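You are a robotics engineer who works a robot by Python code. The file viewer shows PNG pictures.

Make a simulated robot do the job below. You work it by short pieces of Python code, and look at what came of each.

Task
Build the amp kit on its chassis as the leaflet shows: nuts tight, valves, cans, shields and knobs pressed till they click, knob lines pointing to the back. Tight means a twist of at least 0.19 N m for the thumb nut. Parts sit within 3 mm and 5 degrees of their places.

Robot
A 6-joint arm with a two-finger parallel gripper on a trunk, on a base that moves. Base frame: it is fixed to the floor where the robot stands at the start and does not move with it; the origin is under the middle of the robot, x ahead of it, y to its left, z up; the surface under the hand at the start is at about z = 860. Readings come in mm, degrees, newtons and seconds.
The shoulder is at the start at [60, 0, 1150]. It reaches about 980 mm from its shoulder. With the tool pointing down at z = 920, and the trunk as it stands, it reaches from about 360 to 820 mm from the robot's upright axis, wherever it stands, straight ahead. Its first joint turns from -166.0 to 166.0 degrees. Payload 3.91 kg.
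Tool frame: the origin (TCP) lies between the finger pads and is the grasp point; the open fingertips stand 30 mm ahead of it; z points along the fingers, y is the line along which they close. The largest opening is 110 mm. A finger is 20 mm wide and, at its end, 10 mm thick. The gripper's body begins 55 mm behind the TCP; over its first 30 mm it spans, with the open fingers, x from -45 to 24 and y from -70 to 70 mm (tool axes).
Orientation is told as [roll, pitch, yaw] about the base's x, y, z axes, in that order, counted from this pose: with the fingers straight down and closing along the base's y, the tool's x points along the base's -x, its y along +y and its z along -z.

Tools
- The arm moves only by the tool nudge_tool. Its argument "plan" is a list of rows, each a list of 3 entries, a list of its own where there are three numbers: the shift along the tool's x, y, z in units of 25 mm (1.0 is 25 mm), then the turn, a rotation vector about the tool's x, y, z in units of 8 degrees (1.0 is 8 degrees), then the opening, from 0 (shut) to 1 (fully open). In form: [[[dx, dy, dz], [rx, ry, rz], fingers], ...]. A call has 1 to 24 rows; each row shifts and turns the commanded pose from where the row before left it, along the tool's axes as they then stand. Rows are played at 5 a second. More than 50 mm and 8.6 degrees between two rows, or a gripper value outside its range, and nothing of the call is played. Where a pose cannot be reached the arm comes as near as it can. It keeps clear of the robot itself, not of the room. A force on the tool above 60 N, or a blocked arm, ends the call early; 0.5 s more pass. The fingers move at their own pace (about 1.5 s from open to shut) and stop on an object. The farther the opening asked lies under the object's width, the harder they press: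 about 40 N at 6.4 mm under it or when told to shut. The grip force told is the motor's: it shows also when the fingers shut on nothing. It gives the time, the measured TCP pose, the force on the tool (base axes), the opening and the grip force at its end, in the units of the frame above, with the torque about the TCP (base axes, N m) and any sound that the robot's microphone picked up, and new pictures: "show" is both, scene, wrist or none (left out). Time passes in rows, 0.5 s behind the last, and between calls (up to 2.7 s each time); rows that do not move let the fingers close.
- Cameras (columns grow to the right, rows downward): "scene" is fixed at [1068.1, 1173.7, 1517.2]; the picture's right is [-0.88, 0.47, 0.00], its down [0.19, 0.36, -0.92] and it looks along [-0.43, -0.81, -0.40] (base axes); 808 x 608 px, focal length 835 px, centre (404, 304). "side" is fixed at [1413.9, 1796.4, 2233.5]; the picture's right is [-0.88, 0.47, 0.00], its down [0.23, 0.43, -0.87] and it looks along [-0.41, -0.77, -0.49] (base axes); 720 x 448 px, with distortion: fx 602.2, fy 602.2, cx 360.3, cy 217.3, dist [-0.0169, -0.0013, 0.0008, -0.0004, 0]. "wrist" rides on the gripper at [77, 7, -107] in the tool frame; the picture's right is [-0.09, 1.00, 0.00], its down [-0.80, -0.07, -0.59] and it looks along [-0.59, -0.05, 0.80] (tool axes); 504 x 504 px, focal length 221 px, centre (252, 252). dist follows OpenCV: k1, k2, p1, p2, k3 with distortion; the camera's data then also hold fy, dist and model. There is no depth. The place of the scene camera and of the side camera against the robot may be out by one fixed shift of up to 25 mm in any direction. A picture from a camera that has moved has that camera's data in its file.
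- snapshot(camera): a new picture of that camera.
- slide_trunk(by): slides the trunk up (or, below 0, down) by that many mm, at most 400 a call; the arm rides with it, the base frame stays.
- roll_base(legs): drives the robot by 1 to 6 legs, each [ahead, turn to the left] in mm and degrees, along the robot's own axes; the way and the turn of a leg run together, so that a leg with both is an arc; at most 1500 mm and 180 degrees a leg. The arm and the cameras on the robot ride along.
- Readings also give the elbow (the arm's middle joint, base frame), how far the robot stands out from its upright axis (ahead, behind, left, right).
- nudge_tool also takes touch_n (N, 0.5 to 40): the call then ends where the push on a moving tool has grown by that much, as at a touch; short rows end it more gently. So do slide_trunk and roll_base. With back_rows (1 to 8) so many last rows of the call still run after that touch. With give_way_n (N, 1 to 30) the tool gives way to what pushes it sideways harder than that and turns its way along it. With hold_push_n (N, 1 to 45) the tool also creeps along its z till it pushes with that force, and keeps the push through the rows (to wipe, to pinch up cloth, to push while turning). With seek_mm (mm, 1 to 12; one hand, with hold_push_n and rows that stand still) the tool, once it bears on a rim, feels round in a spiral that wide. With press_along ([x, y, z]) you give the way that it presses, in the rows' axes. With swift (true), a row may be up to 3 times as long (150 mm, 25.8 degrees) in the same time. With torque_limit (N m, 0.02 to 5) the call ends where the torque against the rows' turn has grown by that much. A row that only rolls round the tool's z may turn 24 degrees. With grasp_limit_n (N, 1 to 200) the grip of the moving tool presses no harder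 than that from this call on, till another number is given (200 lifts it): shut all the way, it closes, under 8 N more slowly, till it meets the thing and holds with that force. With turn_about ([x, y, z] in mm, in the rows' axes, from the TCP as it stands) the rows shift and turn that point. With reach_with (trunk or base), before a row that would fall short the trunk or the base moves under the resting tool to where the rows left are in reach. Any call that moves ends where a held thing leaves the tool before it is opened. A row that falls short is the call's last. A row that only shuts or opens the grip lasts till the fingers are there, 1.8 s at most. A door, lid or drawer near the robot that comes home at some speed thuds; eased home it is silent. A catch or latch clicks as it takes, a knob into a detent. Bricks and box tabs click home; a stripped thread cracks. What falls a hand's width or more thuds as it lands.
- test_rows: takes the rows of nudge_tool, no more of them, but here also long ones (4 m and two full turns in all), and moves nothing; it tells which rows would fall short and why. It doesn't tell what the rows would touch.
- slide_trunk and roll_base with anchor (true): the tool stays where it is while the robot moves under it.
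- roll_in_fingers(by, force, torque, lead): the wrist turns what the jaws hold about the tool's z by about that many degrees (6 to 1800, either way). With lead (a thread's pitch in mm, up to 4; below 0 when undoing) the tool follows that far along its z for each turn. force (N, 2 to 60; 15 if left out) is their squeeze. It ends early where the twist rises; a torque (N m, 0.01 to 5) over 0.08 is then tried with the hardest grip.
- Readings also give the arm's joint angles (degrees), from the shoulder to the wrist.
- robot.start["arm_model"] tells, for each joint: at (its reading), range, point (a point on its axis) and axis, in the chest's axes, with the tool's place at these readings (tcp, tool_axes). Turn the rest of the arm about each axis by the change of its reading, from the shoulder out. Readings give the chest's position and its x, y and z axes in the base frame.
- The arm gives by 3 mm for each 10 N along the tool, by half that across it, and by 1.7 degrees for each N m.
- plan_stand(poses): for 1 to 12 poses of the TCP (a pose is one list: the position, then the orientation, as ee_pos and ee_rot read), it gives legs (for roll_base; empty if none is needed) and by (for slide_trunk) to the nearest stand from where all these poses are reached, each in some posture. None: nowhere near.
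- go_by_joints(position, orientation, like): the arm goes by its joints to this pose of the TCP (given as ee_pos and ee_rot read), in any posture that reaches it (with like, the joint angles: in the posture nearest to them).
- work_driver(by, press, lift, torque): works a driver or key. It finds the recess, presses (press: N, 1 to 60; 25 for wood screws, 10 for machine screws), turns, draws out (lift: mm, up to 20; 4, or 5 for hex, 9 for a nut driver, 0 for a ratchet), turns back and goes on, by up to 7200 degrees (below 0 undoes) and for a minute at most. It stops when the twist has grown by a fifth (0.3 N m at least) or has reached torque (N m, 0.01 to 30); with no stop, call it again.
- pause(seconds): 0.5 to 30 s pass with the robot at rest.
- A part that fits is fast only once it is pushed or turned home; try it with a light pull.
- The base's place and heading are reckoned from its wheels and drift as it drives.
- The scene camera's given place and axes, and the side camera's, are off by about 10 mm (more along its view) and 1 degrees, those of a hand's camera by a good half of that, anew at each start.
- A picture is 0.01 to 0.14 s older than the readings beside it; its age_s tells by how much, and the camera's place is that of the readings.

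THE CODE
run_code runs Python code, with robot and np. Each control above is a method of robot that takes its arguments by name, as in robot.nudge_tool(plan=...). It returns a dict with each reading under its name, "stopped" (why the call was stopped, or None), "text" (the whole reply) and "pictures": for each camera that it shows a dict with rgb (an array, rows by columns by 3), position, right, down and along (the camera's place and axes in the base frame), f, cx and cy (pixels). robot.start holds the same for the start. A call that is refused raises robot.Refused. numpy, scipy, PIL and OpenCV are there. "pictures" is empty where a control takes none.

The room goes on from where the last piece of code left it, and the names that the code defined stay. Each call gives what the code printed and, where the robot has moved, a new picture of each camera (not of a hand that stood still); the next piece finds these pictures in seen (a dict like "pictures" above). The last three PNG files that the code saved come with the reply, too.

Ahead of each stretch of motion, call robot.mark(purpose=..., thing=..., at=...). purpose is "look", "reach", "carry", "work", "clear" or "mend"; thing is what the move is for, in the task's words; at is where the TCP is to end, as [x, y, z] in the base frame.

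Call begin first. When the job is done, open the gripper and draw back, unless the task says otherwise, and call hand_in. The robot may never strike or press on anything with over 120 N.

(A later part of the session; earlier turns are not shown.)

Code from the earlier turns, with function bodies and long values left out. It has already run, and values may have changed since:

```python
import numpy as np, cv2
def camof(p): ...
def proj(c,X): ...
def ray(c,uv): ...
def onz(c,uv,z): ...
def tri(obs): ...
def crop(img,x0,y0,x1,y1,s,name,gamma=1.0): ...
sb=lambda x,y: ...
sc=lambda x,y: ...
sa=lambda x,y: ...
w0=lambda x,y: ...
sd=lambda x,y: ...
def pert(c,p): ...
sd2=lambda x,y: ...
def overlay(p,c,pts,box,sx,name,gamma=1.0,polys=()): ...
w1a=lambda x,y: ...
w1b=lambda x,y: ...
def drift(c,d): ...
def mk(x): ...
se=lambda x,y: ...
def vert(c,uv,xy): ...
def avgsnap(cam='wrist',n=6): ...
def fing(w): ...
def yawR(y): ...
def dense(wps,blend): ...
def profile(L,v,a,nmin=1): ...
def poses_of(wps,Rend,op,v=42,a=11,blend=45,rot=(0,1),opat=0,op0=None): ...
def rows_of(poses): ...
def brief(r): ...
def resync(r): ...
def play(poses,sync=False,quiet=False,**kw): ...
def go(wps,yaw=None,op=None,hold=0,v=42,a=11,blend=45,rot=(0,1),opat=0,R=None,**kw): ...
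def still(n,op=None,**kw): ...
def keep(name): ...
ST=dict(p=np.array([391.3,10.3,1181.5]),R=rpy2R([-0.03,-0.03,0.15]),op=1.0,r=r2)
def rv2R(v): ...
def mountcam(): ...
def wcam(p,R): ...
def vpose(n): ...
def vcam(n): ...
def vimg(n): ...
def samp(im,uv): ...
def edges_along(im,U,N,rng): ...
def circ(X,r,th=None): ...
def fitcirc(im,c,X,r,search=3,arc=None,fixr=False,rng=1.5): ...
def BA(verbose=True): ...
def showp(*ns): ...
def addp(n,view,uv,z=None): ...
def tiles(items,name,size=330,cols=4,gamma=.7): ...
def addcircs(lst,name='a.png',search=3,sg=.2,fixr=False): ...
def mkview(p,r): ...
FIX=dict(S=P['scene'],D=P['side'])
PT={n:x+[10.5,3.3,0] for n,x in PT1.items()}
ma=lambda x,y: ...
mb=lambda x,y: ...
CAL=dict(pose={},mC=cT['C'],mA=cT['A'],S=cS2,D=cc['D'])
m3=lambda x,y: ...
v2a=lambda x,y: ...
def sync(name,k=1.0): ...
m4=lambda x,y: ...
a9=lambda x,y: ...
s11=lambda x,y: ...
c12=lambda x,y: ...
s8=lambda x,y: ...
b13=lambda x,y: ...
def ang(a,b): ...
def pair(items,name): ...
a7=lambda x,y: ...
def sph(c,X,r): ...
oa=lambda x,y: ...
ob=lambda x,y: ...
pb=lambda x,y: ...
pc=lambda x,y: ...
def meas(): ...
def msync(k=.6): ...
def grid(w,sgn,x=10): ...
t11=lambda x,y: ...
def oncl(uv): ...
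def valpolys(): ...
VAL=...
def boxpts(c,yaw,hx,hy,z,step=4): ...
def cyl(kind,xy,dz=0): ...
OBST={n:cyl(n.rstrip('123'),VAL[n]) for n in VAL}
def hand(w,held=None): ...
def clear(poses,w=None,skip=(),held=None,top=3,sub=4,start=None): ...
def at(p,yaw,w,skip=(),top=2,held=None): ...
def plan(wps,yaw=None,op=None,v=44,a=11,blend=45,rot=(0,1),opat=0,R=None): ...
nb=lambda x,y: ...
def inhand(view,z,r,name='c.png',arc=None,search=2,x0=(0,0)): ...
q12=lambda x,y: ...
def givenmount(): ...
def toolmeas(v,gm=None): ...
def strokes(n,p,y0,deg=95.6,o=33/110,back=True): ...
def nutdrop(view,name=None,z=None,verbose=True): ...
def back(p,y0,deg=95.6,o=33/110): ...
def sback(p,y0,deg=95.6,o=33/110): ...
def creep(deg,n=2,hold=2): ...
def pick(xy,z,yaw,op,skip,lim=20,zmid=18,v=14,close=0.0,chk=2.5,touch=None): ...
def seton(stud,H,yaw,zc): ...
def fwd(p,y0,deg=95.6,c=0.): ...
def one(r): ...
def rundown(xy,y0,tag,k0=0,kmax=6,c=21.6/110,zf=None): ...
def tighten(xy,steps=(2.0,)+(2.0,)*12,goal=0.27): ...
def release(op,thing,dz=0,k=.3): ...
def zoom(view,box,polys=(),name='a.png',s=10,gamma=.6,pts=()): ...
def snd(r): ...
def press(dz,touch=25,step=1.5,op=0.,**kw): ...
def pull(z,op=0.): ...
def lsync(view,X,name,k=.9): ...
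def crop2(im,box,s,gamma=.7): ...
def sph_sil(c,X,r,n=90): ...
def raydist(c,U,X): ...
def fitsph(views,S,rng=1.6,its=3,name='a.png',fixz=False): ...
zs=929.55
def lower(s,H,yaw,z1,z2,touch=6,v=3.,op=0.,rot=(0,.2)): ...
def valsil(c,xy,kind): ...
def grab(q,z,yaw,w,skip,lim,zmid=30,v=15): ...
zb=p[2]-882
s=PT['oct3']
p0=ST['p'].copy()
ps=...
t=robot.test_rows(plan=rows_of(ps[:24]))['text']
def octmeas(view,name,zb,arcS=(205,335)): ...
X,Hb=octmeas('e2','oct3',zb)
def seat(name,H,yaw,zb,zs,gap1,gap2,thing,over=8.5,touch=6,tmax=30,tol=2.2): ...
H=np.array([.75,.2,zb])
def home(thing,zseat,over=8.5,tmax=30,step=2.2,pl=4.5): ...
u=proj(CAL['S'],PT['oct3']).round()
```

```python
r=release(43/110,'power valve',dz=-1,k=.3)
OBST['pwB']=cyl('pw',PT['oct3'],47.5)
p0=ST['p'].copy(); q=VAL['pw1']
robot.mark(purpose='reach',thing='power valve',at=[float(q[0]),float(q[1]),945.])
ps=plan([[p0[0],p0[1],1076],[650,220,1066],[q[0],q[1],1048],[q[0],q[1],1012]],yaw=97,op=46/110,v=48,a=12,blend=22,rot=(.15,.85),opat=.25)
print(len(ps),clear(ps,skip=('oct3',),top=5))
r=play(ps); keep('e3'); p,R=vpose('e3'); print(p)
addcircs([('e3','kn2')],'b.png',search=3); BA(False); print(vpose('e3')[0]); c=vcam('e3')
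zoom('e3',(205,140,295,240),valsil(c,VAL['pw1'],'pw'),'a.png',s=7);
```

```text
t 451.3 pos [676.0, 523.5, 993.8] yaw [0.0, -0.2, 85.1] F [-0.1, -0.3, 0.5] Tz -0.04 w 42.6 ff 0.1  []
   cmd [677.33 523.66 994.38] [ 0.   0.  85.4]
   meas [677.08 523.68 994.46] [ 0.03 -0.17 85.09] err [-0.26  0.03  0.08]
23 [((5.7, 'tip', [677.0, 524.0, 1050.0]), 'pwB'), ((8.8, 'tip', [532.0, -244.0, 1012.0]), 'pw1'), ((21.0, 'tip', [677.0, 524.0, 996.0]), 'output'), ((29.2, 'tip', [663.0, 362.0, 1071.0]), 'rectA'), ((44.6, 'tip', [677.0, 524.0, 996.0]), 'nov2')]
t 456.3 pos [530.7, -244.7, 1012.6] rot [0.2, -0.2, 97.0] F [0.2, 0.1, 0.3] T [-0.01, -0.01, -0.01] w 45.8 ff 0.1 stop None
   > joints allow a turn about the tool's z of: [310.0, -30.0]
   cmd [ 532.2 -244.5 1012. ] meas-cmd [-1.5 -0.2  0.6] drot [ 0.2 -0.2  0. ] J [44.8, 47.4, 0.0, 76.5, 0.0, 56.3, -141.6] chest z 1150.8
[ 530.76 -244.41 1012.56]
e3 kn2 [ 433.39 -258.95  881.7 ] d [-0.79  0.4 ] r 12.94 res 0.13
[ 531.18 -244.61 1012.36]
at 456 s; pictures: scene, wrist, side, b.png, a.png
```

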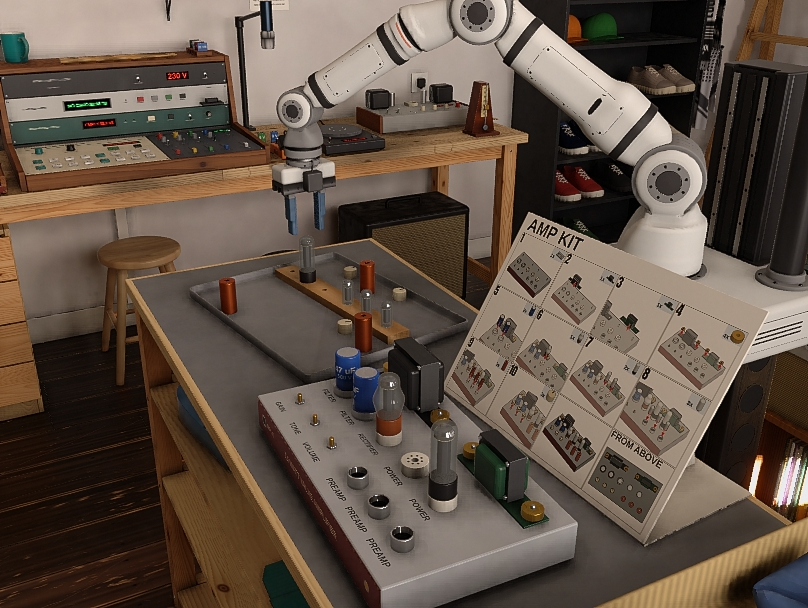

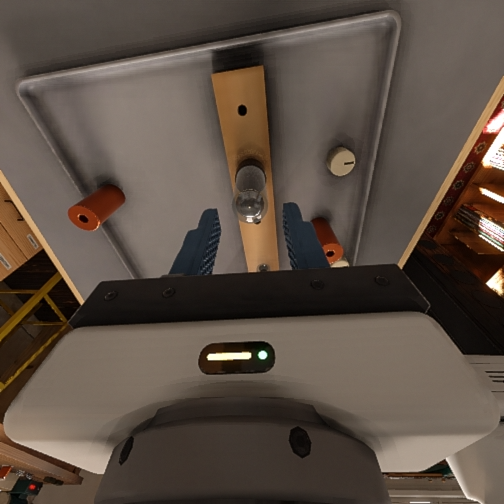

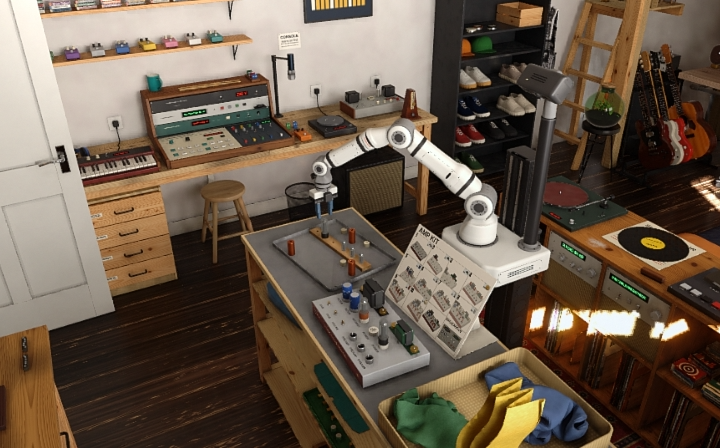

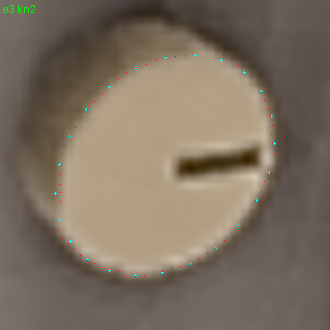

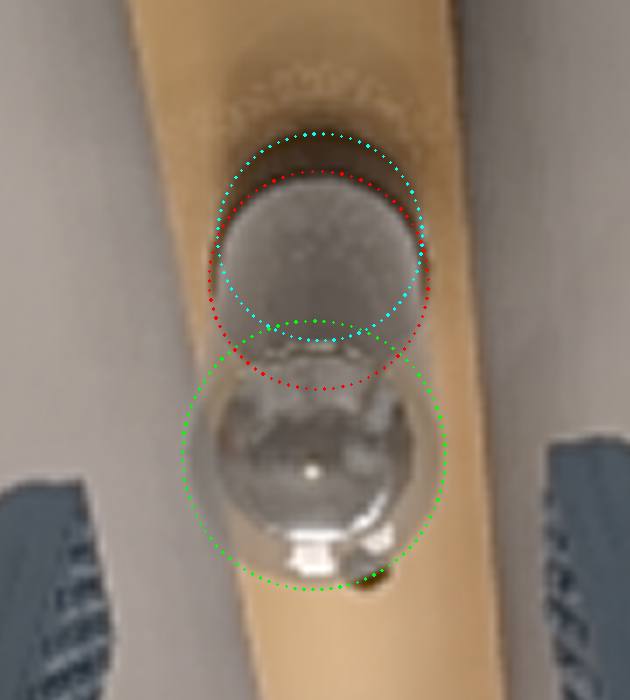

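```python
sync('e3',.7); r=grab(VAL['pw1'],945,97,46,('pw1',),25); keep('e4'); p,R=vpose('e4'); zb=p[2]-882; print(p,zb,snd(r))
assert 27<r['grip_width']<31
del OBST['pw1']; sync('e4',.3)
s=PT['oct2']; p0=ST['p'].copy()
robot.mark(purpose='carry',thing='power valve',at=[float(s[0]),float(s[1]),float(zs+zb)])
ps=plan([[p0[0],p0[1],1025],[716,240,1092],[722,425,1094],[s[0],s[1],1085],[s[0],s[1],zs+zb+21]],yaw=85.4,op=0.,v=48,a=9,blend=30,rot=(.2,.9))
cl=clear(ps,w=30,held=(16.2,zb+14),skip=('oct2','rack'),top=5); print(len(ps),cl)
t=robot.test_rows(plan=rows_of(ps[:24]))['text']; print(t)
assert 'every row' in t and cl[0][0][0]>7
r=play(ps); keep('e5'); print(vpose('e5')[0])
X,Hb=octmeas('e5','oct2',zb)
```

```text
at [ 531.48 -244.57 1012.25] [ 0.11 -0.11 96.99]
[((33.0, 'tip', [532.0, -244.0, 945.0]), 'rack'), ((62.1, 'tip', [532.0, -244.0, 945.0]), 'kn2'), ((74.1, 'finger', [532.0, -244.0, 945.0]), 'shB')]
t 459.3 pos [531.7, -243.7, 946.1] rot [-0.1, 0.1, 97.0] F [0.2, 0.2, 0.3] T [-0.04, -0.06, 0.01] w 28.8 ff 23.0 stop None
   > mean force: [-0.05, 0.06, 0.14]
   > joints allow a turn about the tool's z of: [310.0, -30.0]
   cmd [ 532.2 -244.5  945. ] meas-cmd [-0.5  0.8  1.1] drot [-0.1  0.1  0. ] J [44.8, 52.8, 0.0, 77.7, 0.1, 49.4, -141.7] chest z 1150.8
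[ 532.4  -244.03  944.95] 62.947745073601254 ['mean force: [-0.05, 0.06, 0.14]']
   at [ 532.26 -244.36  944.98] [-0.02  0.03 97.  ]
24 [((15.7, 'held', [718.0, 399.0, 1093.0]), 'rectA'), ((21.6, 'held', [674.0, 453.0, 1013.0]), 'chassis'), ((34.8, 'held', [705.0, 213.0, 1088.0]), 'canA'), ((37.2, 'held', [674.0, 453.0, 1013.0]), 'oct3'), ((37.7, 'held', [674.0, 453.0, 1029.0]), 'pwB')]
every row is in reach
t 464.6 pos [675.5, 451.1, 1011.3] rot [0.0, 0.3, 85.3] F [-0.2, -0.5, -0.8] T [0.01, 0.02, -0.02] w 28.8 ff 23.0 stop None
   > joints allow a turn about the tool's z of: [230.0, -110.0]
   cmd [ 674.48  452.77 1013.5 ] meas-cmd [ 1.02 -1.67 -2.2 ] drot [ 0.   0.3 -0.1] J [-21.6, 47.9, 0.0, 75.6, -0.3, 56.6, -63.5] chest z 1150.7
[ 676.08  451.41 1011.98]
socket [-0.25  0.28  0.  ] 0.1054661704515496
base [ 0.37  0.17 62.95] 0.10070762765047281
at 465 s; pictures: scene, wrist, side, b.png, a.png
```

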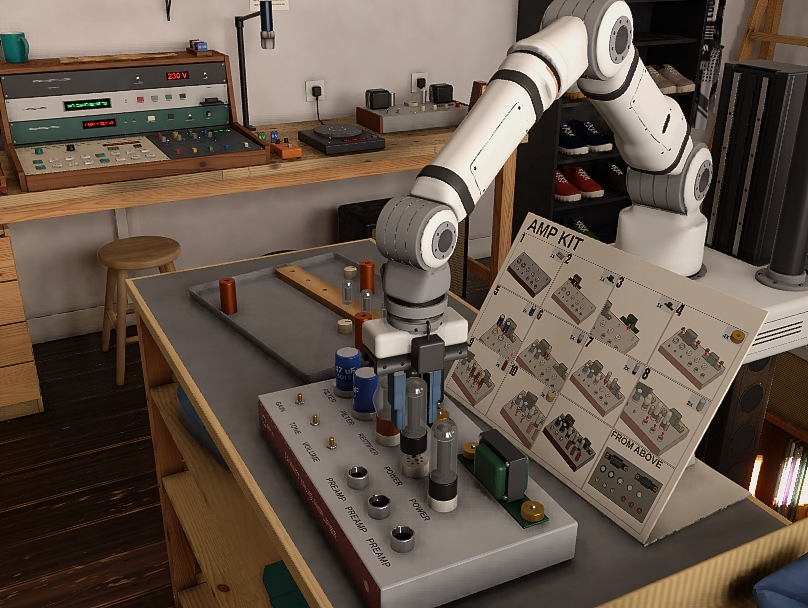

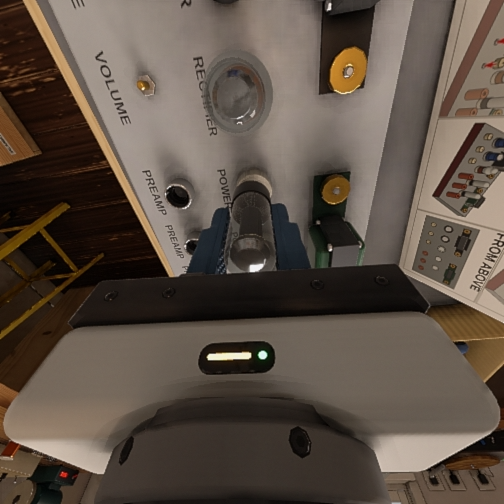

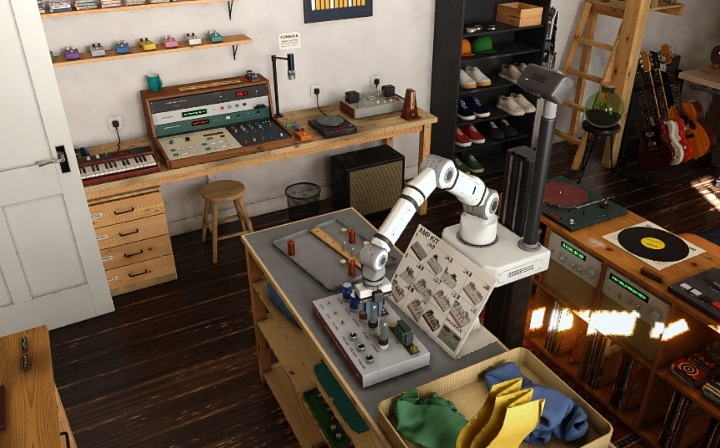

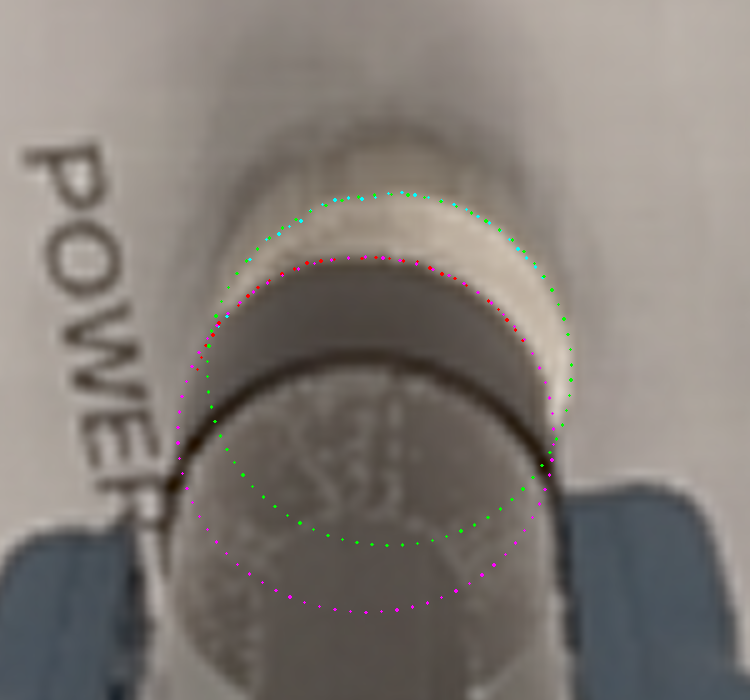

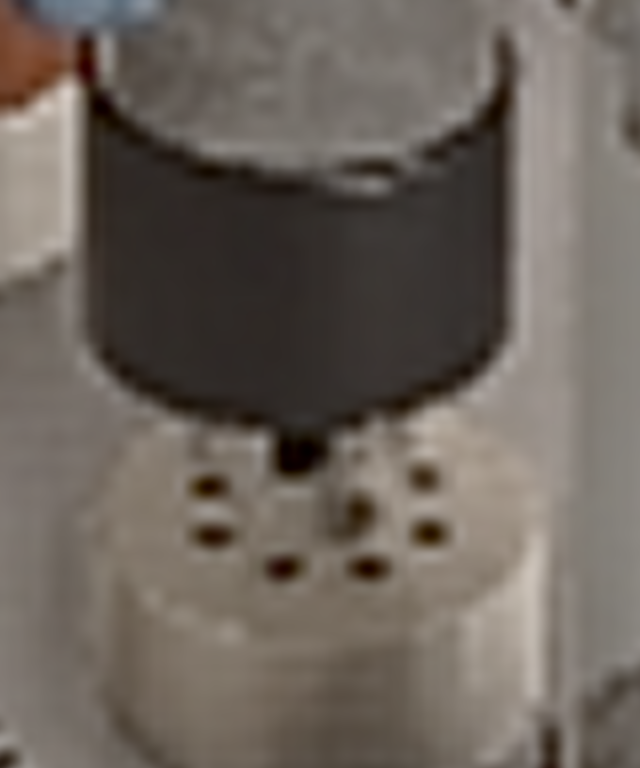

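```python
lsync('e5',X,'oct2',.85); H=np.array([.37,.17,zb])
r,T=lower(PT['oct2'],H,85.4,zs+zb+17.5,zs+zb+8.5,touch=7); g=r['ee_pos'][2]-zb-zs; print('gap',g)
if r['stopped'] is None and g<12 and r['contact_force'][2]<5.5: r=home('power valve',zs+zb,over=8.5)
FIX['tmp']=avgsnap('scene',8); u=proj(CAL['S'],PT['oct2']).round(); zoom('tmp',(u[0]-25,u[1]-40,u[0]+25,u[1]+20),[],'a.png',s=10);
```

```text
at [ 676.05  451.38 1012.21] [-0.01  0.13 85.37]
t 466.0 pos [674.0, 452.9, 1003.2] rot [-0.2, 0.4, 85.2] F [-0.3, -5.2, 4.8] T [-0.26, 0.02, -0.02] w 28.8 ff 22.9 stop None
   > joints allow a turn about the tool's z of: [230.0, -110.0]
   cmd [ 674.68  453.13 1001.  ] meas-cmd [-0.68 -0.23  2.2 ] drot [-0.2  0.4 -0.2] J [-21.9, 48.4, 0.0, 76.1, -0.6, 55.5, -63.0] chest z 1150.3
   target [674.68 453.13] []
gap 10.702254926398837
  t 468.0 pos [673.8, 452.5, 995.0] [-0.4, 0.2, 85.3] F [-1.5, -5.0, 19.1] T [-0.21, 0.14, -0.01] w 28.8  ['heard: snap']
   gap 2.5
  pull t 469.1 pos [674.0, 452.5, 995.0] cmd z 995.1 F [1.0, -3.3, -3.3] w 28.8  ['mean force: [0.04, -4.61, -2.02]']
at 469 s; pictures: scene, wrist, side, a.png
```

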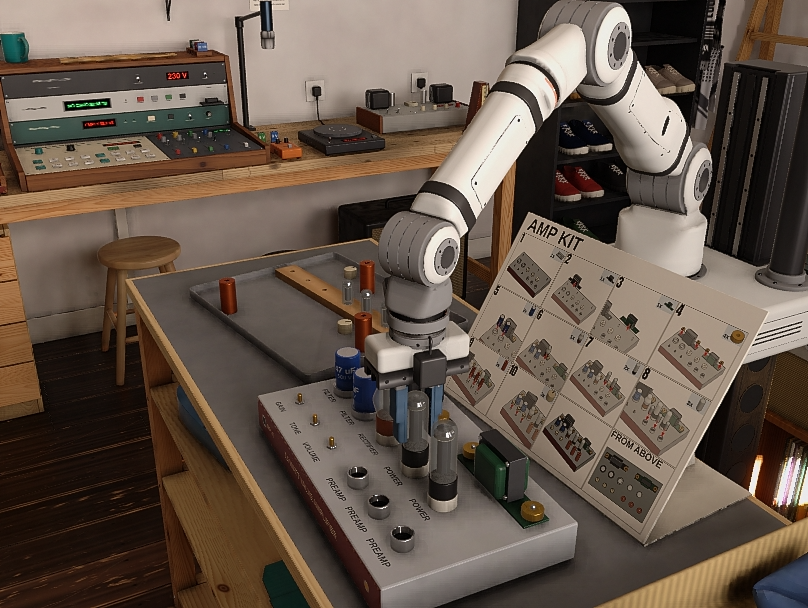

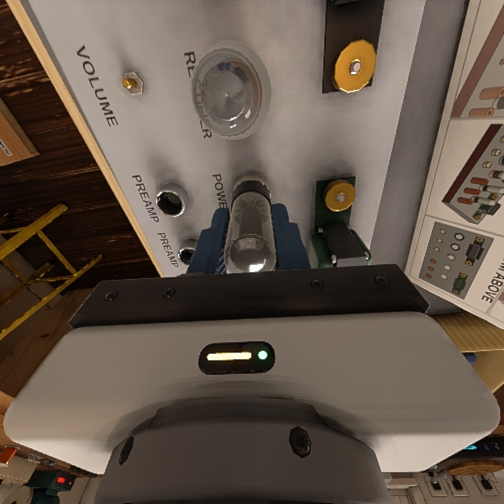

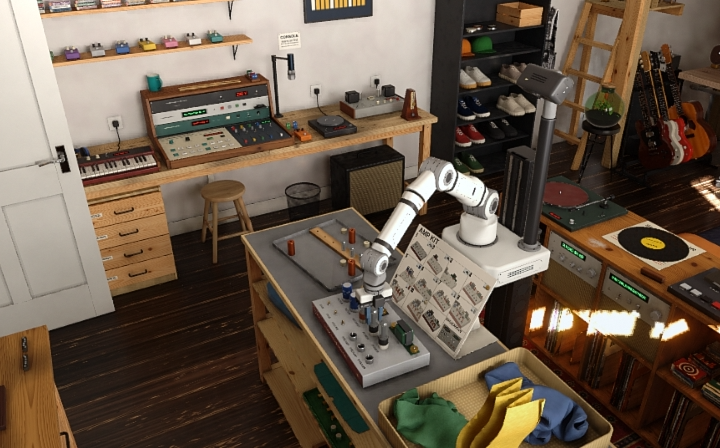

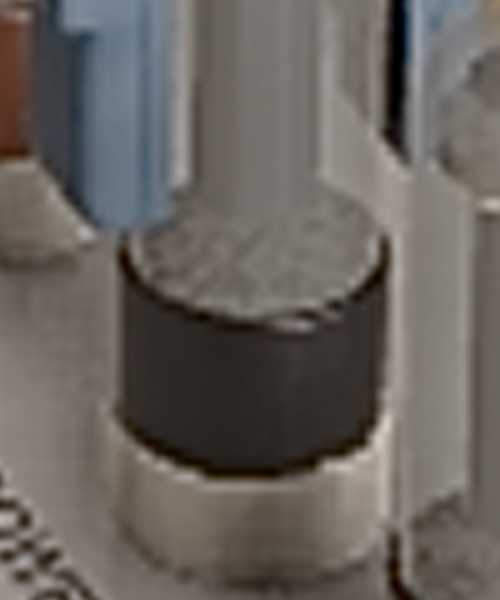

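```python
OBST['pwA']=cyl('pw',PT['oct2'],47.5)
for k in('nov1','nov2','nov3'):
    for yaw in(90,130,145,160,175): print(k,yaw,at([*PT[k][:2],966],yaw,38,skip=(k,'chassis'),top=2))
for k in('pre1','pre2','pre3'):
    for yaw in(100,120): print(k,yaw,at([*VAL[k],933],yaw,36,skip=(k,),top=2))
def tr(wps,yaw):
    ps=[]; 
    for w in wps: ps.append((np.array(w,float),yawR(yaw),.3))
    return robot.test_rows(plan=rows_of(ps))['text']
for z in(1060,1030,1000,965):
    try: print(z,tr([[700,480,1080],[*PT['nov3'][:2],z]],160))
    except Exception as e: print('err',e)
```

```text
nov1 90 [('pwA', -3.5, 'body'), ('oct2', 26.0, 'tip')]
nov1 130 [('pwA', 10.1, 'box'), ('nov2', 23.0, 'tip')]
nov1 145 [('pwA', 4.7, 'box'), ('nov2', 18.0, 'tip')]
nov1 160 [('pwA', 9.0, 'box'), ('nov2', 16.4, 'tip')]
nov1 175 [('pwA', 11.2, 'box'), ('nov2', 17.9, 'tip')]
nov2 90 [('pwB', -3.5, 'body'), ('pwA', 15.0, 'body')]
nov2 130 [('pwB', 7.3, 'box'), ('pwA', 12.4, 'body')]
nov2 145 [('pwB', 7.8, 'box'), ('pwA', 8.3, 'body')]
nov2 160 [('pwB', 12.2, 'box'), ('pwA', 14.3, 'body')]
nov2 175 [('pwB', 11.7, 'box'), ('nov3', 17.8, 'tip')]
nov3 90 [('pwB', 5.8, 'body'), ('oct3', 38.3, 'tip')]
nov3 130 [('pwB', 5.7, 'body'), ('nov2', 23.7, 'tip')]
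nov3 145 [('pwB', 3.1, 'body'), ('nov2', 18.7, 'tip')]
nov3 160 [('pwB', 14.8, 'body'), ('nov2', 17.0, 'tip')]
nov3 175 [('pwB', 18.2, 'box'), ('nov2', 18.5, 'tip')]
pre1 100 [('rack', 21.0, 'tip'), ('pre2', 41.6, 'finger')]
pre1 120 [('rack', 21.0, 'tip'), ('pre2', 34.8, 'finger')]
pre2 100 [('rack', 21.0, 'tip'), ('kn3', 22.8, 'tip')]
pre2 120 [('rack', 21.0, 'tip'), ('kn3', 22.4, 'tip')]
pre3 100 [('shC', 18.6, 'finger'), ('rack', 21.0, 'tip')]
pre3 120 [('shC', 20.3, 'finger'), ('rack', 21.0, 'tip')]
1060 every row is in reach
1030 every row is in reach
1000 every row is in reach
965 every row is in reach
at 469 s; pictures: scene, wrist, side
```

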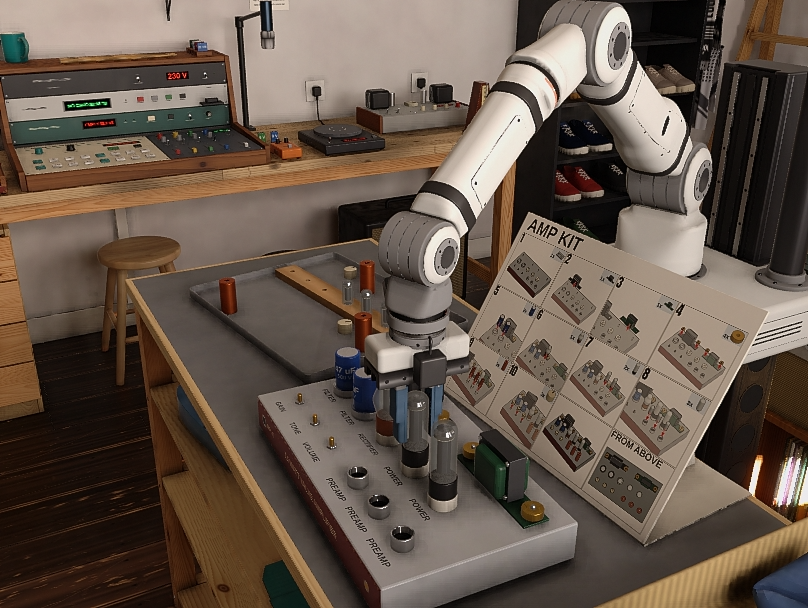

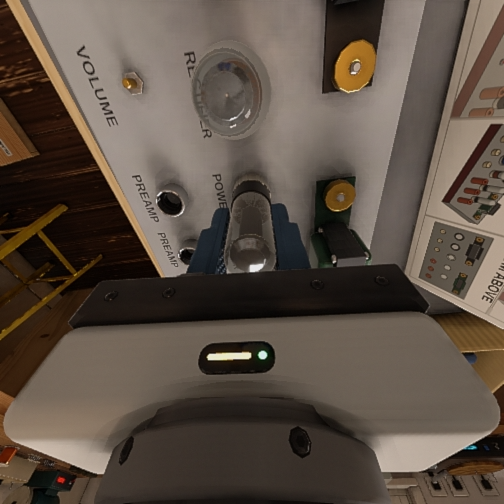

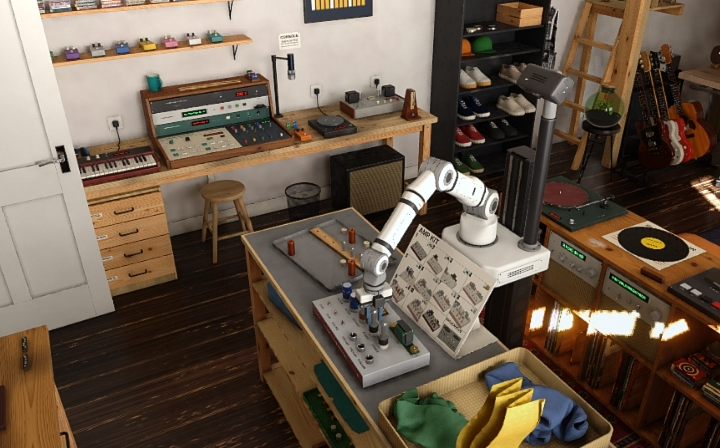

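```python
r=release(43/110,'power valve',dz=-.3,k=.3)
p0=ST['p'].copy(); q=VAL['pre3']
robot.mark(purpose='reach',thing='preamp valve',at=[float(q[0]),float(q[1]),933.])
ps=plan([[p0[0],p0[1],1076],[640,280,1064],[q[0],q[1],1015],[q[0],q[1],968]],yaw=125,op=36/110,v=48,a=12,blend=22,rot=(.2,.9),opat=.25)
cl=clear(ps,skip=('oct2',),top=5); print(len(ps),cl); assert cl[0][0][0]>4
r=play(ps); keep('f0'); p,R=vpose('f0'); print(p)
c=vcam('f0'); print({k:proj(c,PT[k]).round(0) for k in['kn1','kn2','kn3','shA','shB','shC']})
```

```text
t 470.9 pos [674.3, 454.3, 996.3] yaw [0.0, 0.0, 85.4] F [-0.3, 0.1, -0.3] Tz 0.04 w 42.8 ff 0.0  []
   cmd [674.68 453.13 994.79] [ 0.   0.  85.4]
   meas [675.06 454.77 995.67] [-0.02 -0.02 85.34] err [0.38 1.64 0.88]
17 [((5.5, 'tip', [674.0, 448.0, 1056.0]), 'pwA'), ((10.3, 'tip', [489.0, 12.0, 968.0]), 'pre3'), ((26.6, 'tip', [489.0, 12.0, 968.0]), 'shC'), ((27.5, 'tip', [655.0, 353.0, 1069.0]), 'rectA'), ((28.6, 'box', [675.0, 454.0, 997.0]), 'pwB')]
t 474.7 pos [487.2, 14.5, 967.5] rot [0.1, -0.2, 124.8] F [0.0, -0.3, 0.1] T [0.01, 0.02, -0.02] w 36.7 ff 0.1 stop None
   > joints allow a turn about the tool's z of: [320.0, -20.0]
   cmd [489.   12.4 968. ] meas-cmd [-1.8  2.1 -0.5] drot [ 0.1 -0.2 -0.2] J [25.4, 31.4, 0.0, 117.9, 0.0, 30.9, -150.1] chest z 1151.5
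[487.73  14.27 967.43]
{'kn1': array([440., 104.]), 'kn2': array([ 753., -371.]), 'kn3': array([211.,  98.]), 'shA': array([2700., 8776.]), 'shB': array([581., -92.]), 'shC': array([163., 205.])}
at 475 s; pictures: scene, wrist, side
```

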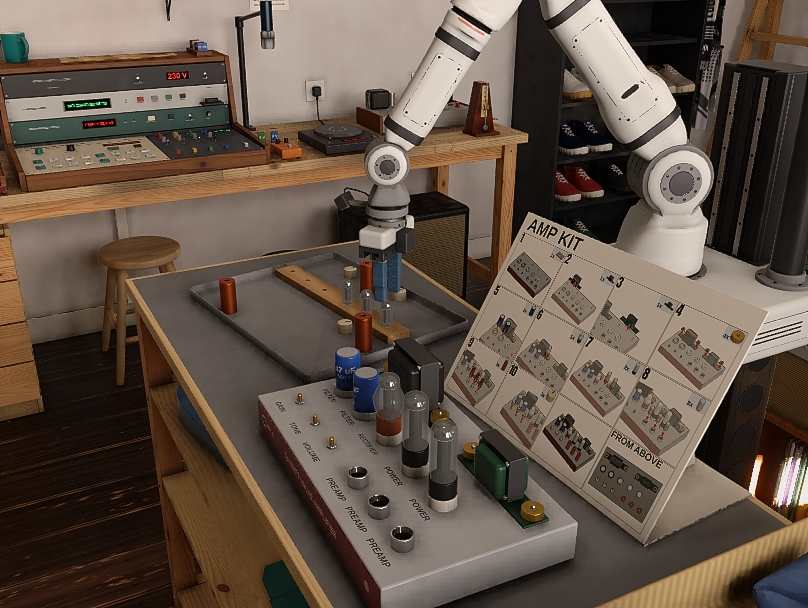

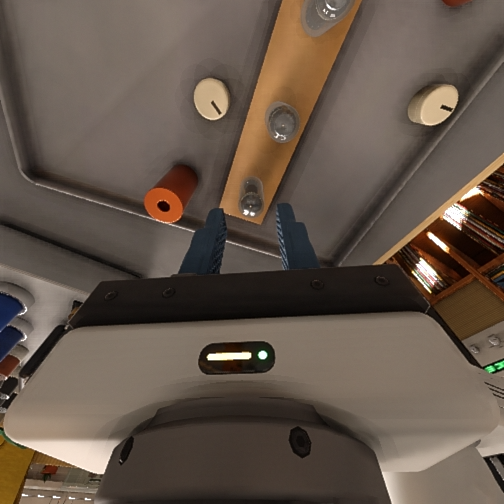

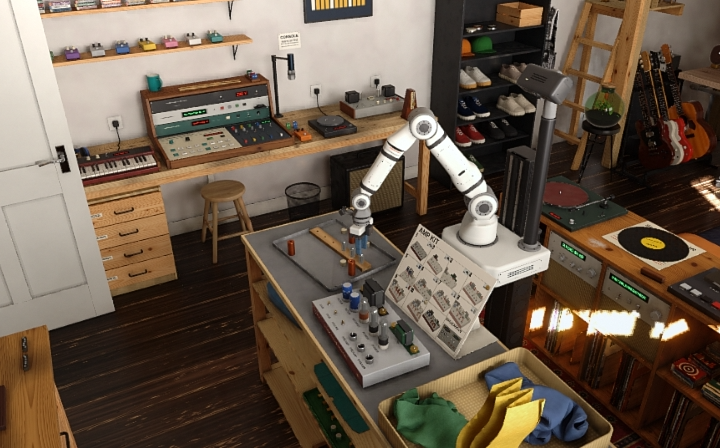

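```python
addcircs([('f0','kn1'),('f0','kn3'),('f0','shC')],'b.png',search=3); BA(False); print(vpose('f0')[0]); showp('shC','kn3','kn1')
c=vcam('f0')
a=zoom('f0',(230,90,310,225),valsil(c,VAL['pre3'],'pre')+valsil(c,VAL['pre2'],'pre'),'a.png',s=7)
c=vcam('c1'); b=zoom('c1',(25,35,195,240),valsil(c,VAL['pre3'],'pre')+valsil(c,VAL['pre2'],'pre'),'c.png',s=5)
```

```text
f0 kn1 [ 396.86 -113.47  881.7 ] d [-0.78  1.2 ] r 12.91 res 0.10
f0 kn3 [548.32 -30.94 881.72] d [-0.73  1.04] r 12.95 res 0.09
f0 shC [547.97  45.07 925.42] d [-0.79  1.21] r 14.80 res 0.15
[488.38  13.29 967.35]
shC [548.67  43.92 925.5 ] sd [0.17 0.22 0.49] ['S', 'v0', 'D', 'v1', 'm0', 'v2', 'n0', 'n7', 'n6', 'c0', 'f0']
kn3 [548.99 -31.95 881.77] sd [0.16 0.17 0.51] ['S', 'D', 'v1', 'm0', 'v2', 'm1', 'n0', 'n1', 'c0', 'c3', 'f0']
kn1 [ 397.57 -114.58  881.75] sd [0.2  0.2  0.51] ['v0', 'v1', 'v2', 's0', 'c3', 'f0']
at 475 s; pictures: b.png, a.png, c.png
```

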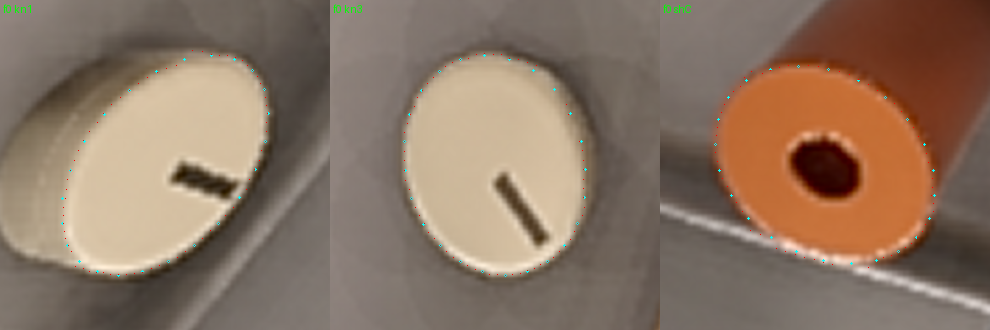

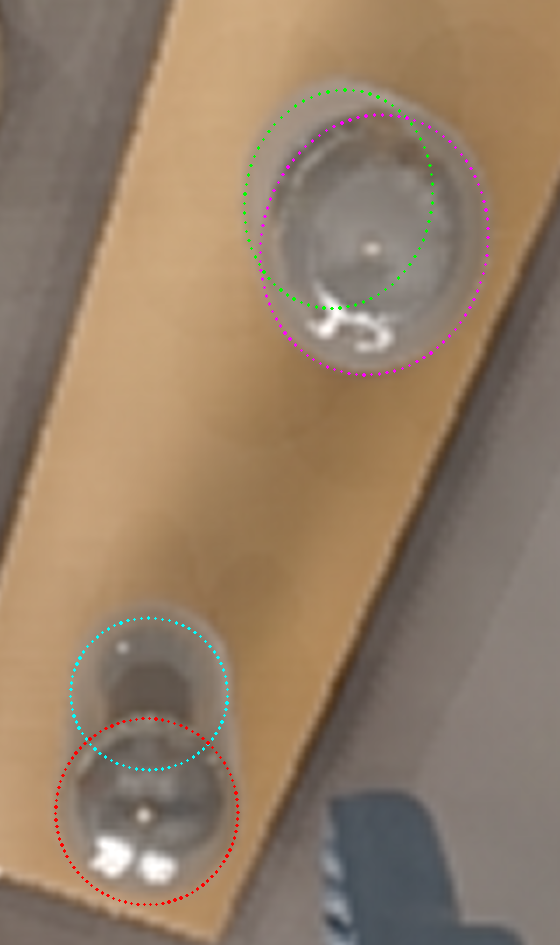

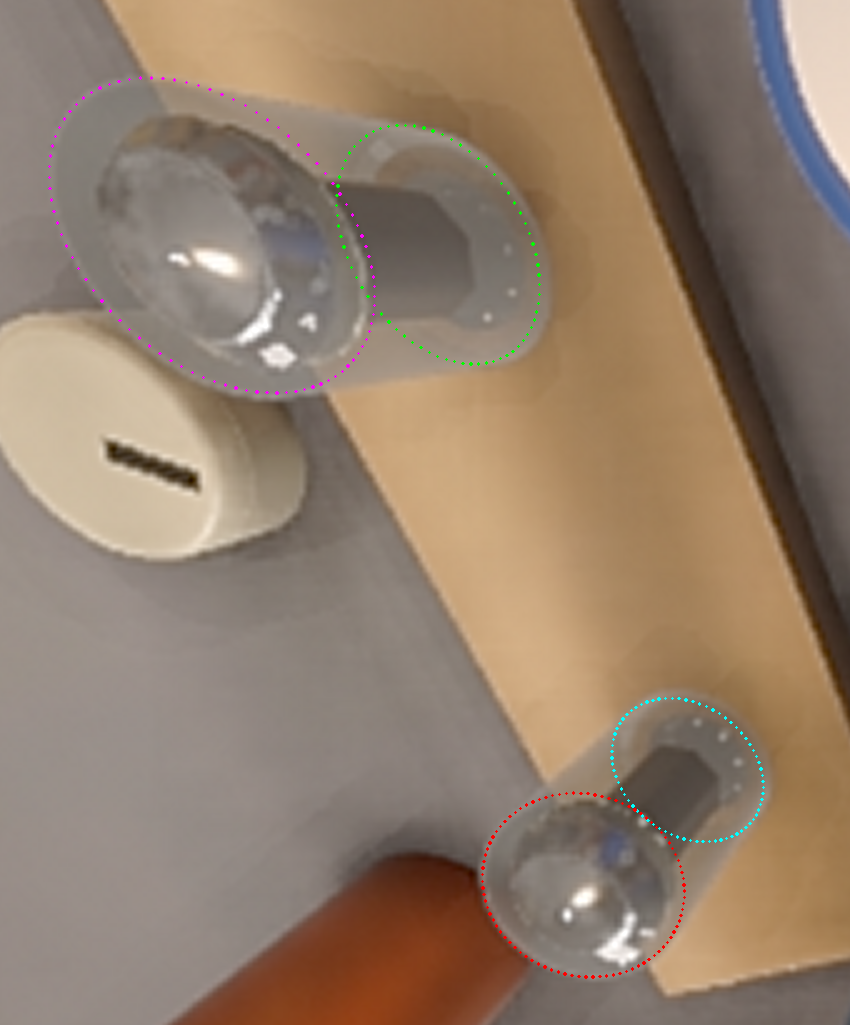

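```python
VAL['pre3']=np.array([489.0,12.1]); VAL['pre2']=np.array([498.85,-47.15]); VAL['pre1']=np.array([508.8,-106.3])
sync('f0',.7); r=grab(VAL['pre3'],933,125,36,('pre3',),22,v=12); keep('f1'); p,R=vpose('f1'); zb=p[2]-882; print(p,zb,snd(r))
mc=mountcam()
zoom('f1',(215,170,290,255),[proj(mc,circ([0,0,zb],10.5)),proj(mc,sph_sil(mc,np.array([0,0,zb-37.5]),10.5))],'a.png',s=9);
```

```text
at [488.57  13.02 967.54] [  0.09  -0.12 124.88]
[((20.0, 'finger', [489.0, 12.0, 933.0]), 'shC'), ((21.0, 'tip', [489.0, 12.0, 933.0]), 'rack'), ((32.5, 'finger', [489.0, 12.0, 933.0]), 'pre2')]
t 477.6 pos [487.6, 12.2, 933.1] rot [0.0, 0.0, 125.0] F [-0.9, -0.4, 0.1] T [0.01, -0.02, -0.02] w 20.0 ff 19.2 stop None
   > mean force: [-0.08, -0.06, -0.13]
   > joints allow a turn about the tool's z of: [320.0, -20.0]
   cmd [489.   12.1 933. ] meas-cmd [-1.4  0.1  0.1] drot [ 0.  0. -0.] J [25.5, 35.6, 0.0, 117.9, -0.1, 26.5, -150.3] chest z 1151.4
[488.21  12.01 933.01] 51.01185431970248 ['mean force: [-0.08, -0.06, -0.13]']
at 478 s; pictures: scene, wrist, side, a.png
```

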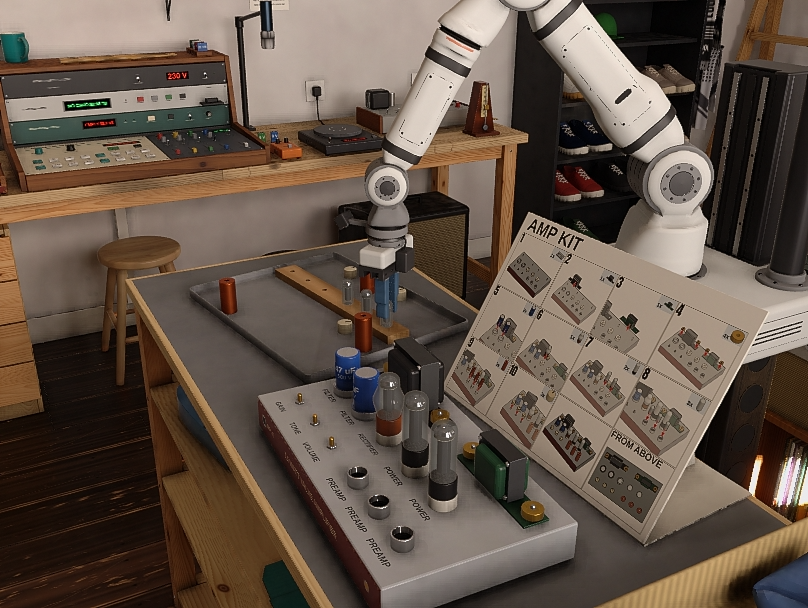

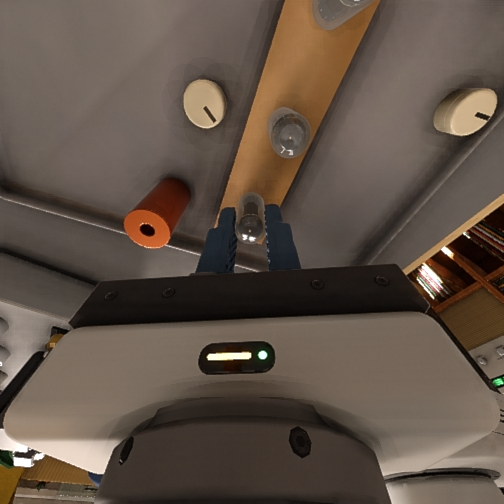

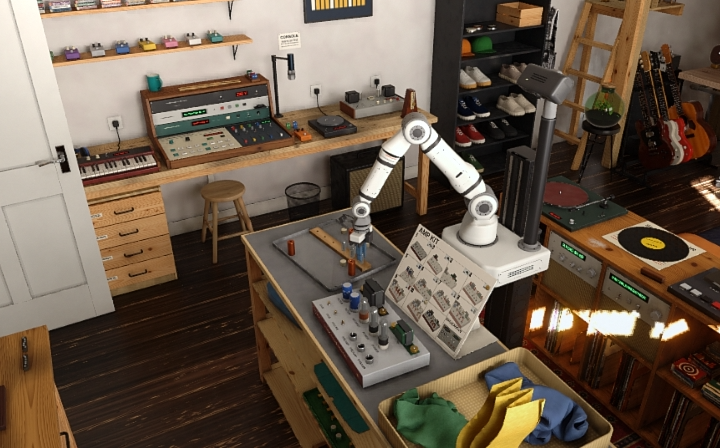

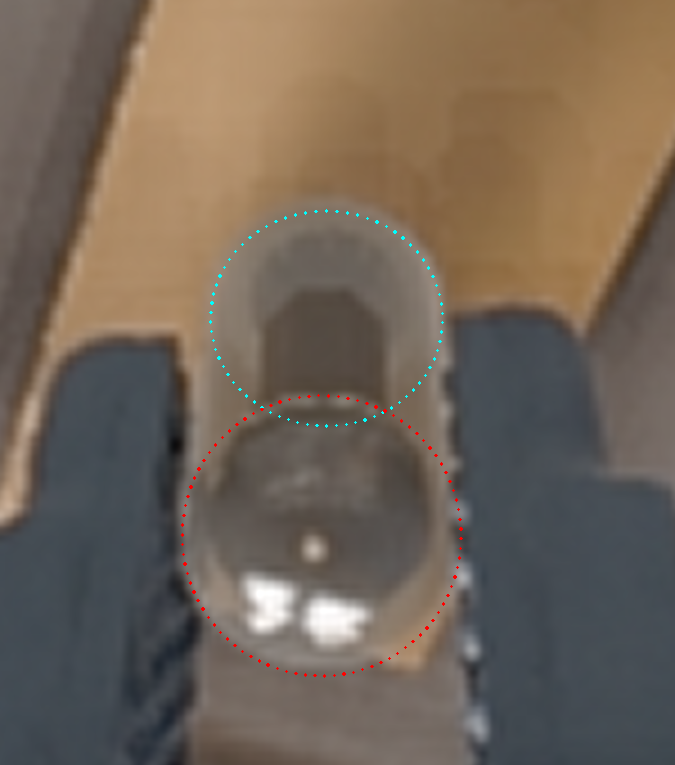

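```python
del OBST['pre3']; sync('f1',.3); zn=930.85
def tonov(name,view,yaw=170,gap=14):
    s=PT[name]; p0=ST['p'].copy()
    robot.mark(purpose='carry',thing='preamp valve',at=[float(s[0]),float(s[1]),float(921+zb)])
    ps=plan([[p0[0],p0[1],1015],[725,215,1045],[s[0],s[1],1040],[s[0],s[1],zn+zb+gap]],yaw=yaw,op=0.,v=46,a=9,blend=35,rot=(.15,.85))
    cl=clear(ps,w=21,held=(10.5,zb+9),skip=(name,'rack'),top=5); print(len(ps),cl)
    t=robot.test_rows(plan=rows_of(ps[:24]))['text']; print(t)
    assert 'every row' in t and cl[0][0][0]>7
    r=play(ps); keep(view); print(vpose(view)[0]); return r
r=tonov('nov3','f2')
c=vcam('f2'); print({k:proj(c,PT[k]).round(0) for k in['nov1','nov2','nov3']})
FIX['tmp']=avgsnap('scene',16); u=proj(CAL['S'],PT['nov3']).round(); zoom('tmp',(u[0]-25,u[1]-60,u[0]+25,u[1]+20),[],'a.png',s=12);
zoom('f2',(215,165,290,255),[proj(mc,circ([0,0,zb],10.5)),proj(mc,sph_sil(mc,np.array([0,0,zb-37.5]),10.5)),proj(c,circ(PT['nov3'],10.8))],'b.png',s=10);
```

```text
at [488.76  12.07 933.  ] [  0.01  -0.   125.  ]
22 [((26.6, 'held', [724.0, 239.0, 1044.0]), 'canA'), ((27.8, 'finger', [489.0, 12.0, 934.0]), 'shC'), ((31.7, 'held', [737.0, 383.0, 1043.0]), 'rectA'), ((32.2, 'held', [732.0, 305.0, 1044.0]), 'canB'), ((32.7, 'finger', [489.0, 12.0, 934.0]), 'pre2')]
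every row is in reach
t 482.4 pos [749.5, 564.7, 997.2] rot [0.0, 0.2, 169.9] F [-0.3, 0.0, 0.1] T [-0.01, 0.01, -0.01] w 19.9 ff 18.5 stop None
   > joints allow a turn about the tool's z of: [310.0, -30.0]
   cmd [750.32 565.27 995.86] meas-cmd [-0.82 -0.57  1.34] drot [ 0.   0.2 -0.1] J [-27.5, 73.7, 0.0, 25.9, -0.1, 80.3, -142.2] chest z 1149.9
[749.18 565.47 997.46]
{'nov1': array([399., 165.]), 'nov2': array([322., 182.]), 'nov3': array([251., 197.])}
at 482 s; pictures: scene, wrist, side, a.png, b.png
```

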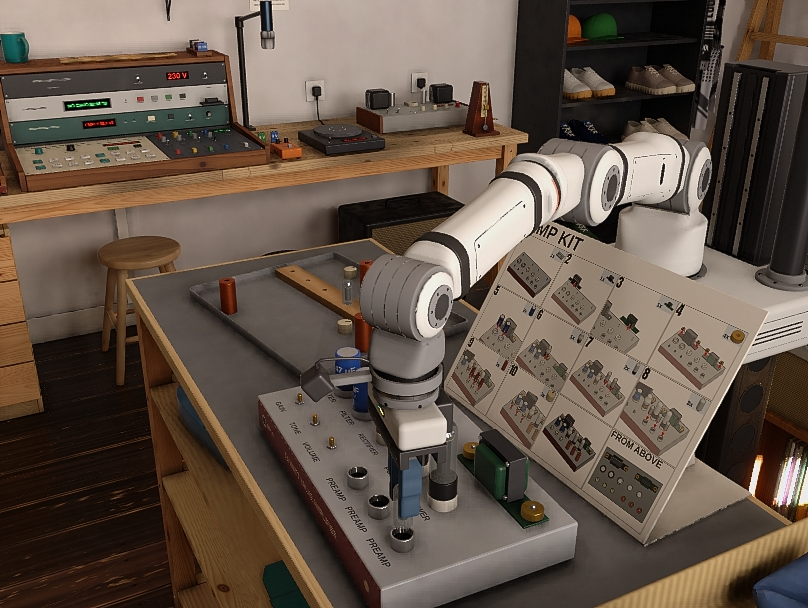

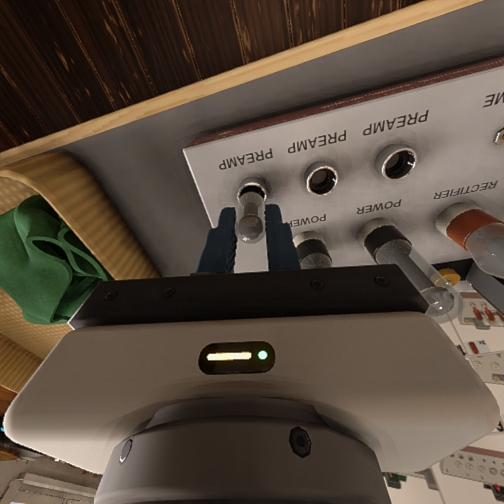

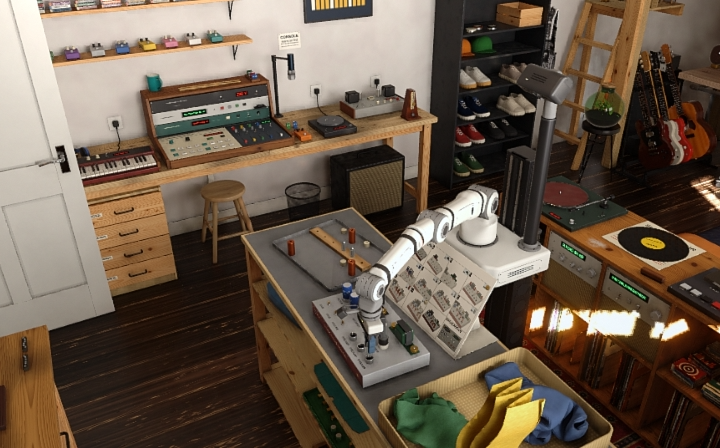

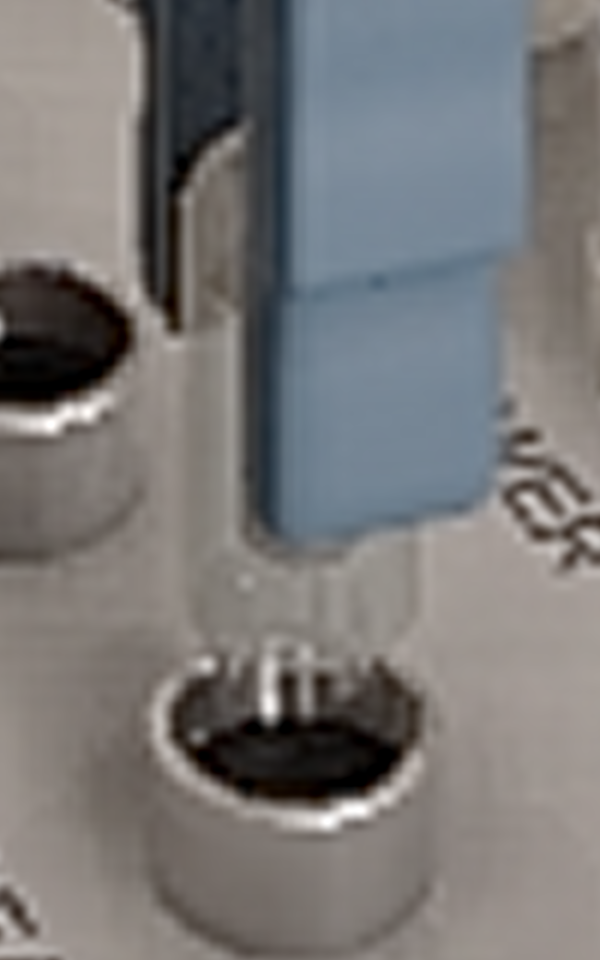

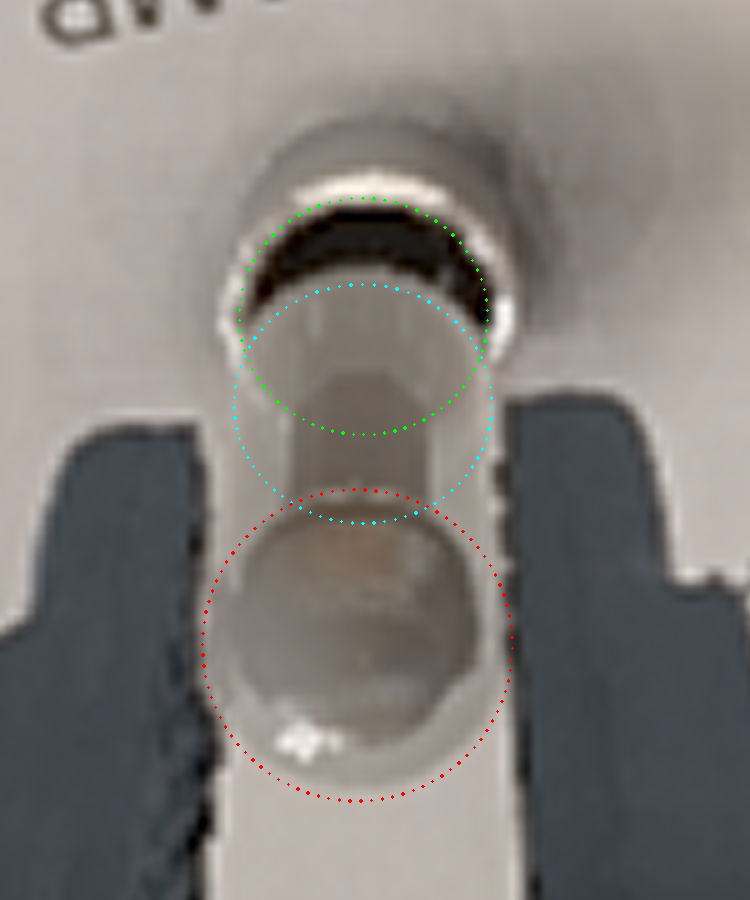

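```python
addcircs([('f2','nov1'),('f2','nov2'),('f2','nov3',[(-75,55)])],'b.png',search=2); BA(False); print(vpose('f2')[0]); showp('nov3','nov2')
sync('f2',.85); zb+=1.8; H=np.array([.15,.1,zb])
r,T=lower(PT['nov3'],H,170,zn+zb+9,zn+zb-5,touch=5); print('glass bottom',r['ee_pos'][2]-zb)
```

```text
f2 nov1 [745.65 444.6  930.77] d [-0.26 -0.65] r 10.75 res 0.10
f2 nov2 [748.   504.71 930.81] d [-0.14 -0.47] r 10.73 res 0.11
f2 nov3 [749.56 564.77 930.77] d [-0.76 -0.49] r 10.90 res 0.10
[749.35 565.84 997.31]
nov3 [750.15 565.12 930.9 ] sd [0.26 0.25 0.52] ['S', 'D', 'v1', 'm3', 'q3', 's2', 'f2']
nov2 [748.06 505.1  930.89] sd [0.24 0.23 0.52] ['S', 'D', 'v1', 'm4', 'm5', 's2', 'f2']
   at [749.49 565.75 997.09] [  0.02   0.18 169.84]
t 484.3 pos [749.6, 564.6, 981.6] rot [-0.1, 0.2, 170.4] F [-0.8, 0.4, 2.8] T [-0.01, 0.04, 0.02] w 19.9 ff 18.9 stop None
   > joints allow a turn about the tool's z of: [310.0, -30.0]
   cmd [750.02 565.24 978.66] meas-cmd [-0.42 -0.64  2.94] drot [-0.1  0.2  0.4] J [-27.5, 74.3, 0.0, 27.1, -0.2, 78.5, -142.7] chest z 1150.0
   target [750.02 565.24] []
glass bottom 928.7881456802976
at 484 s; pictures: scene, wrist, side, b.png
```

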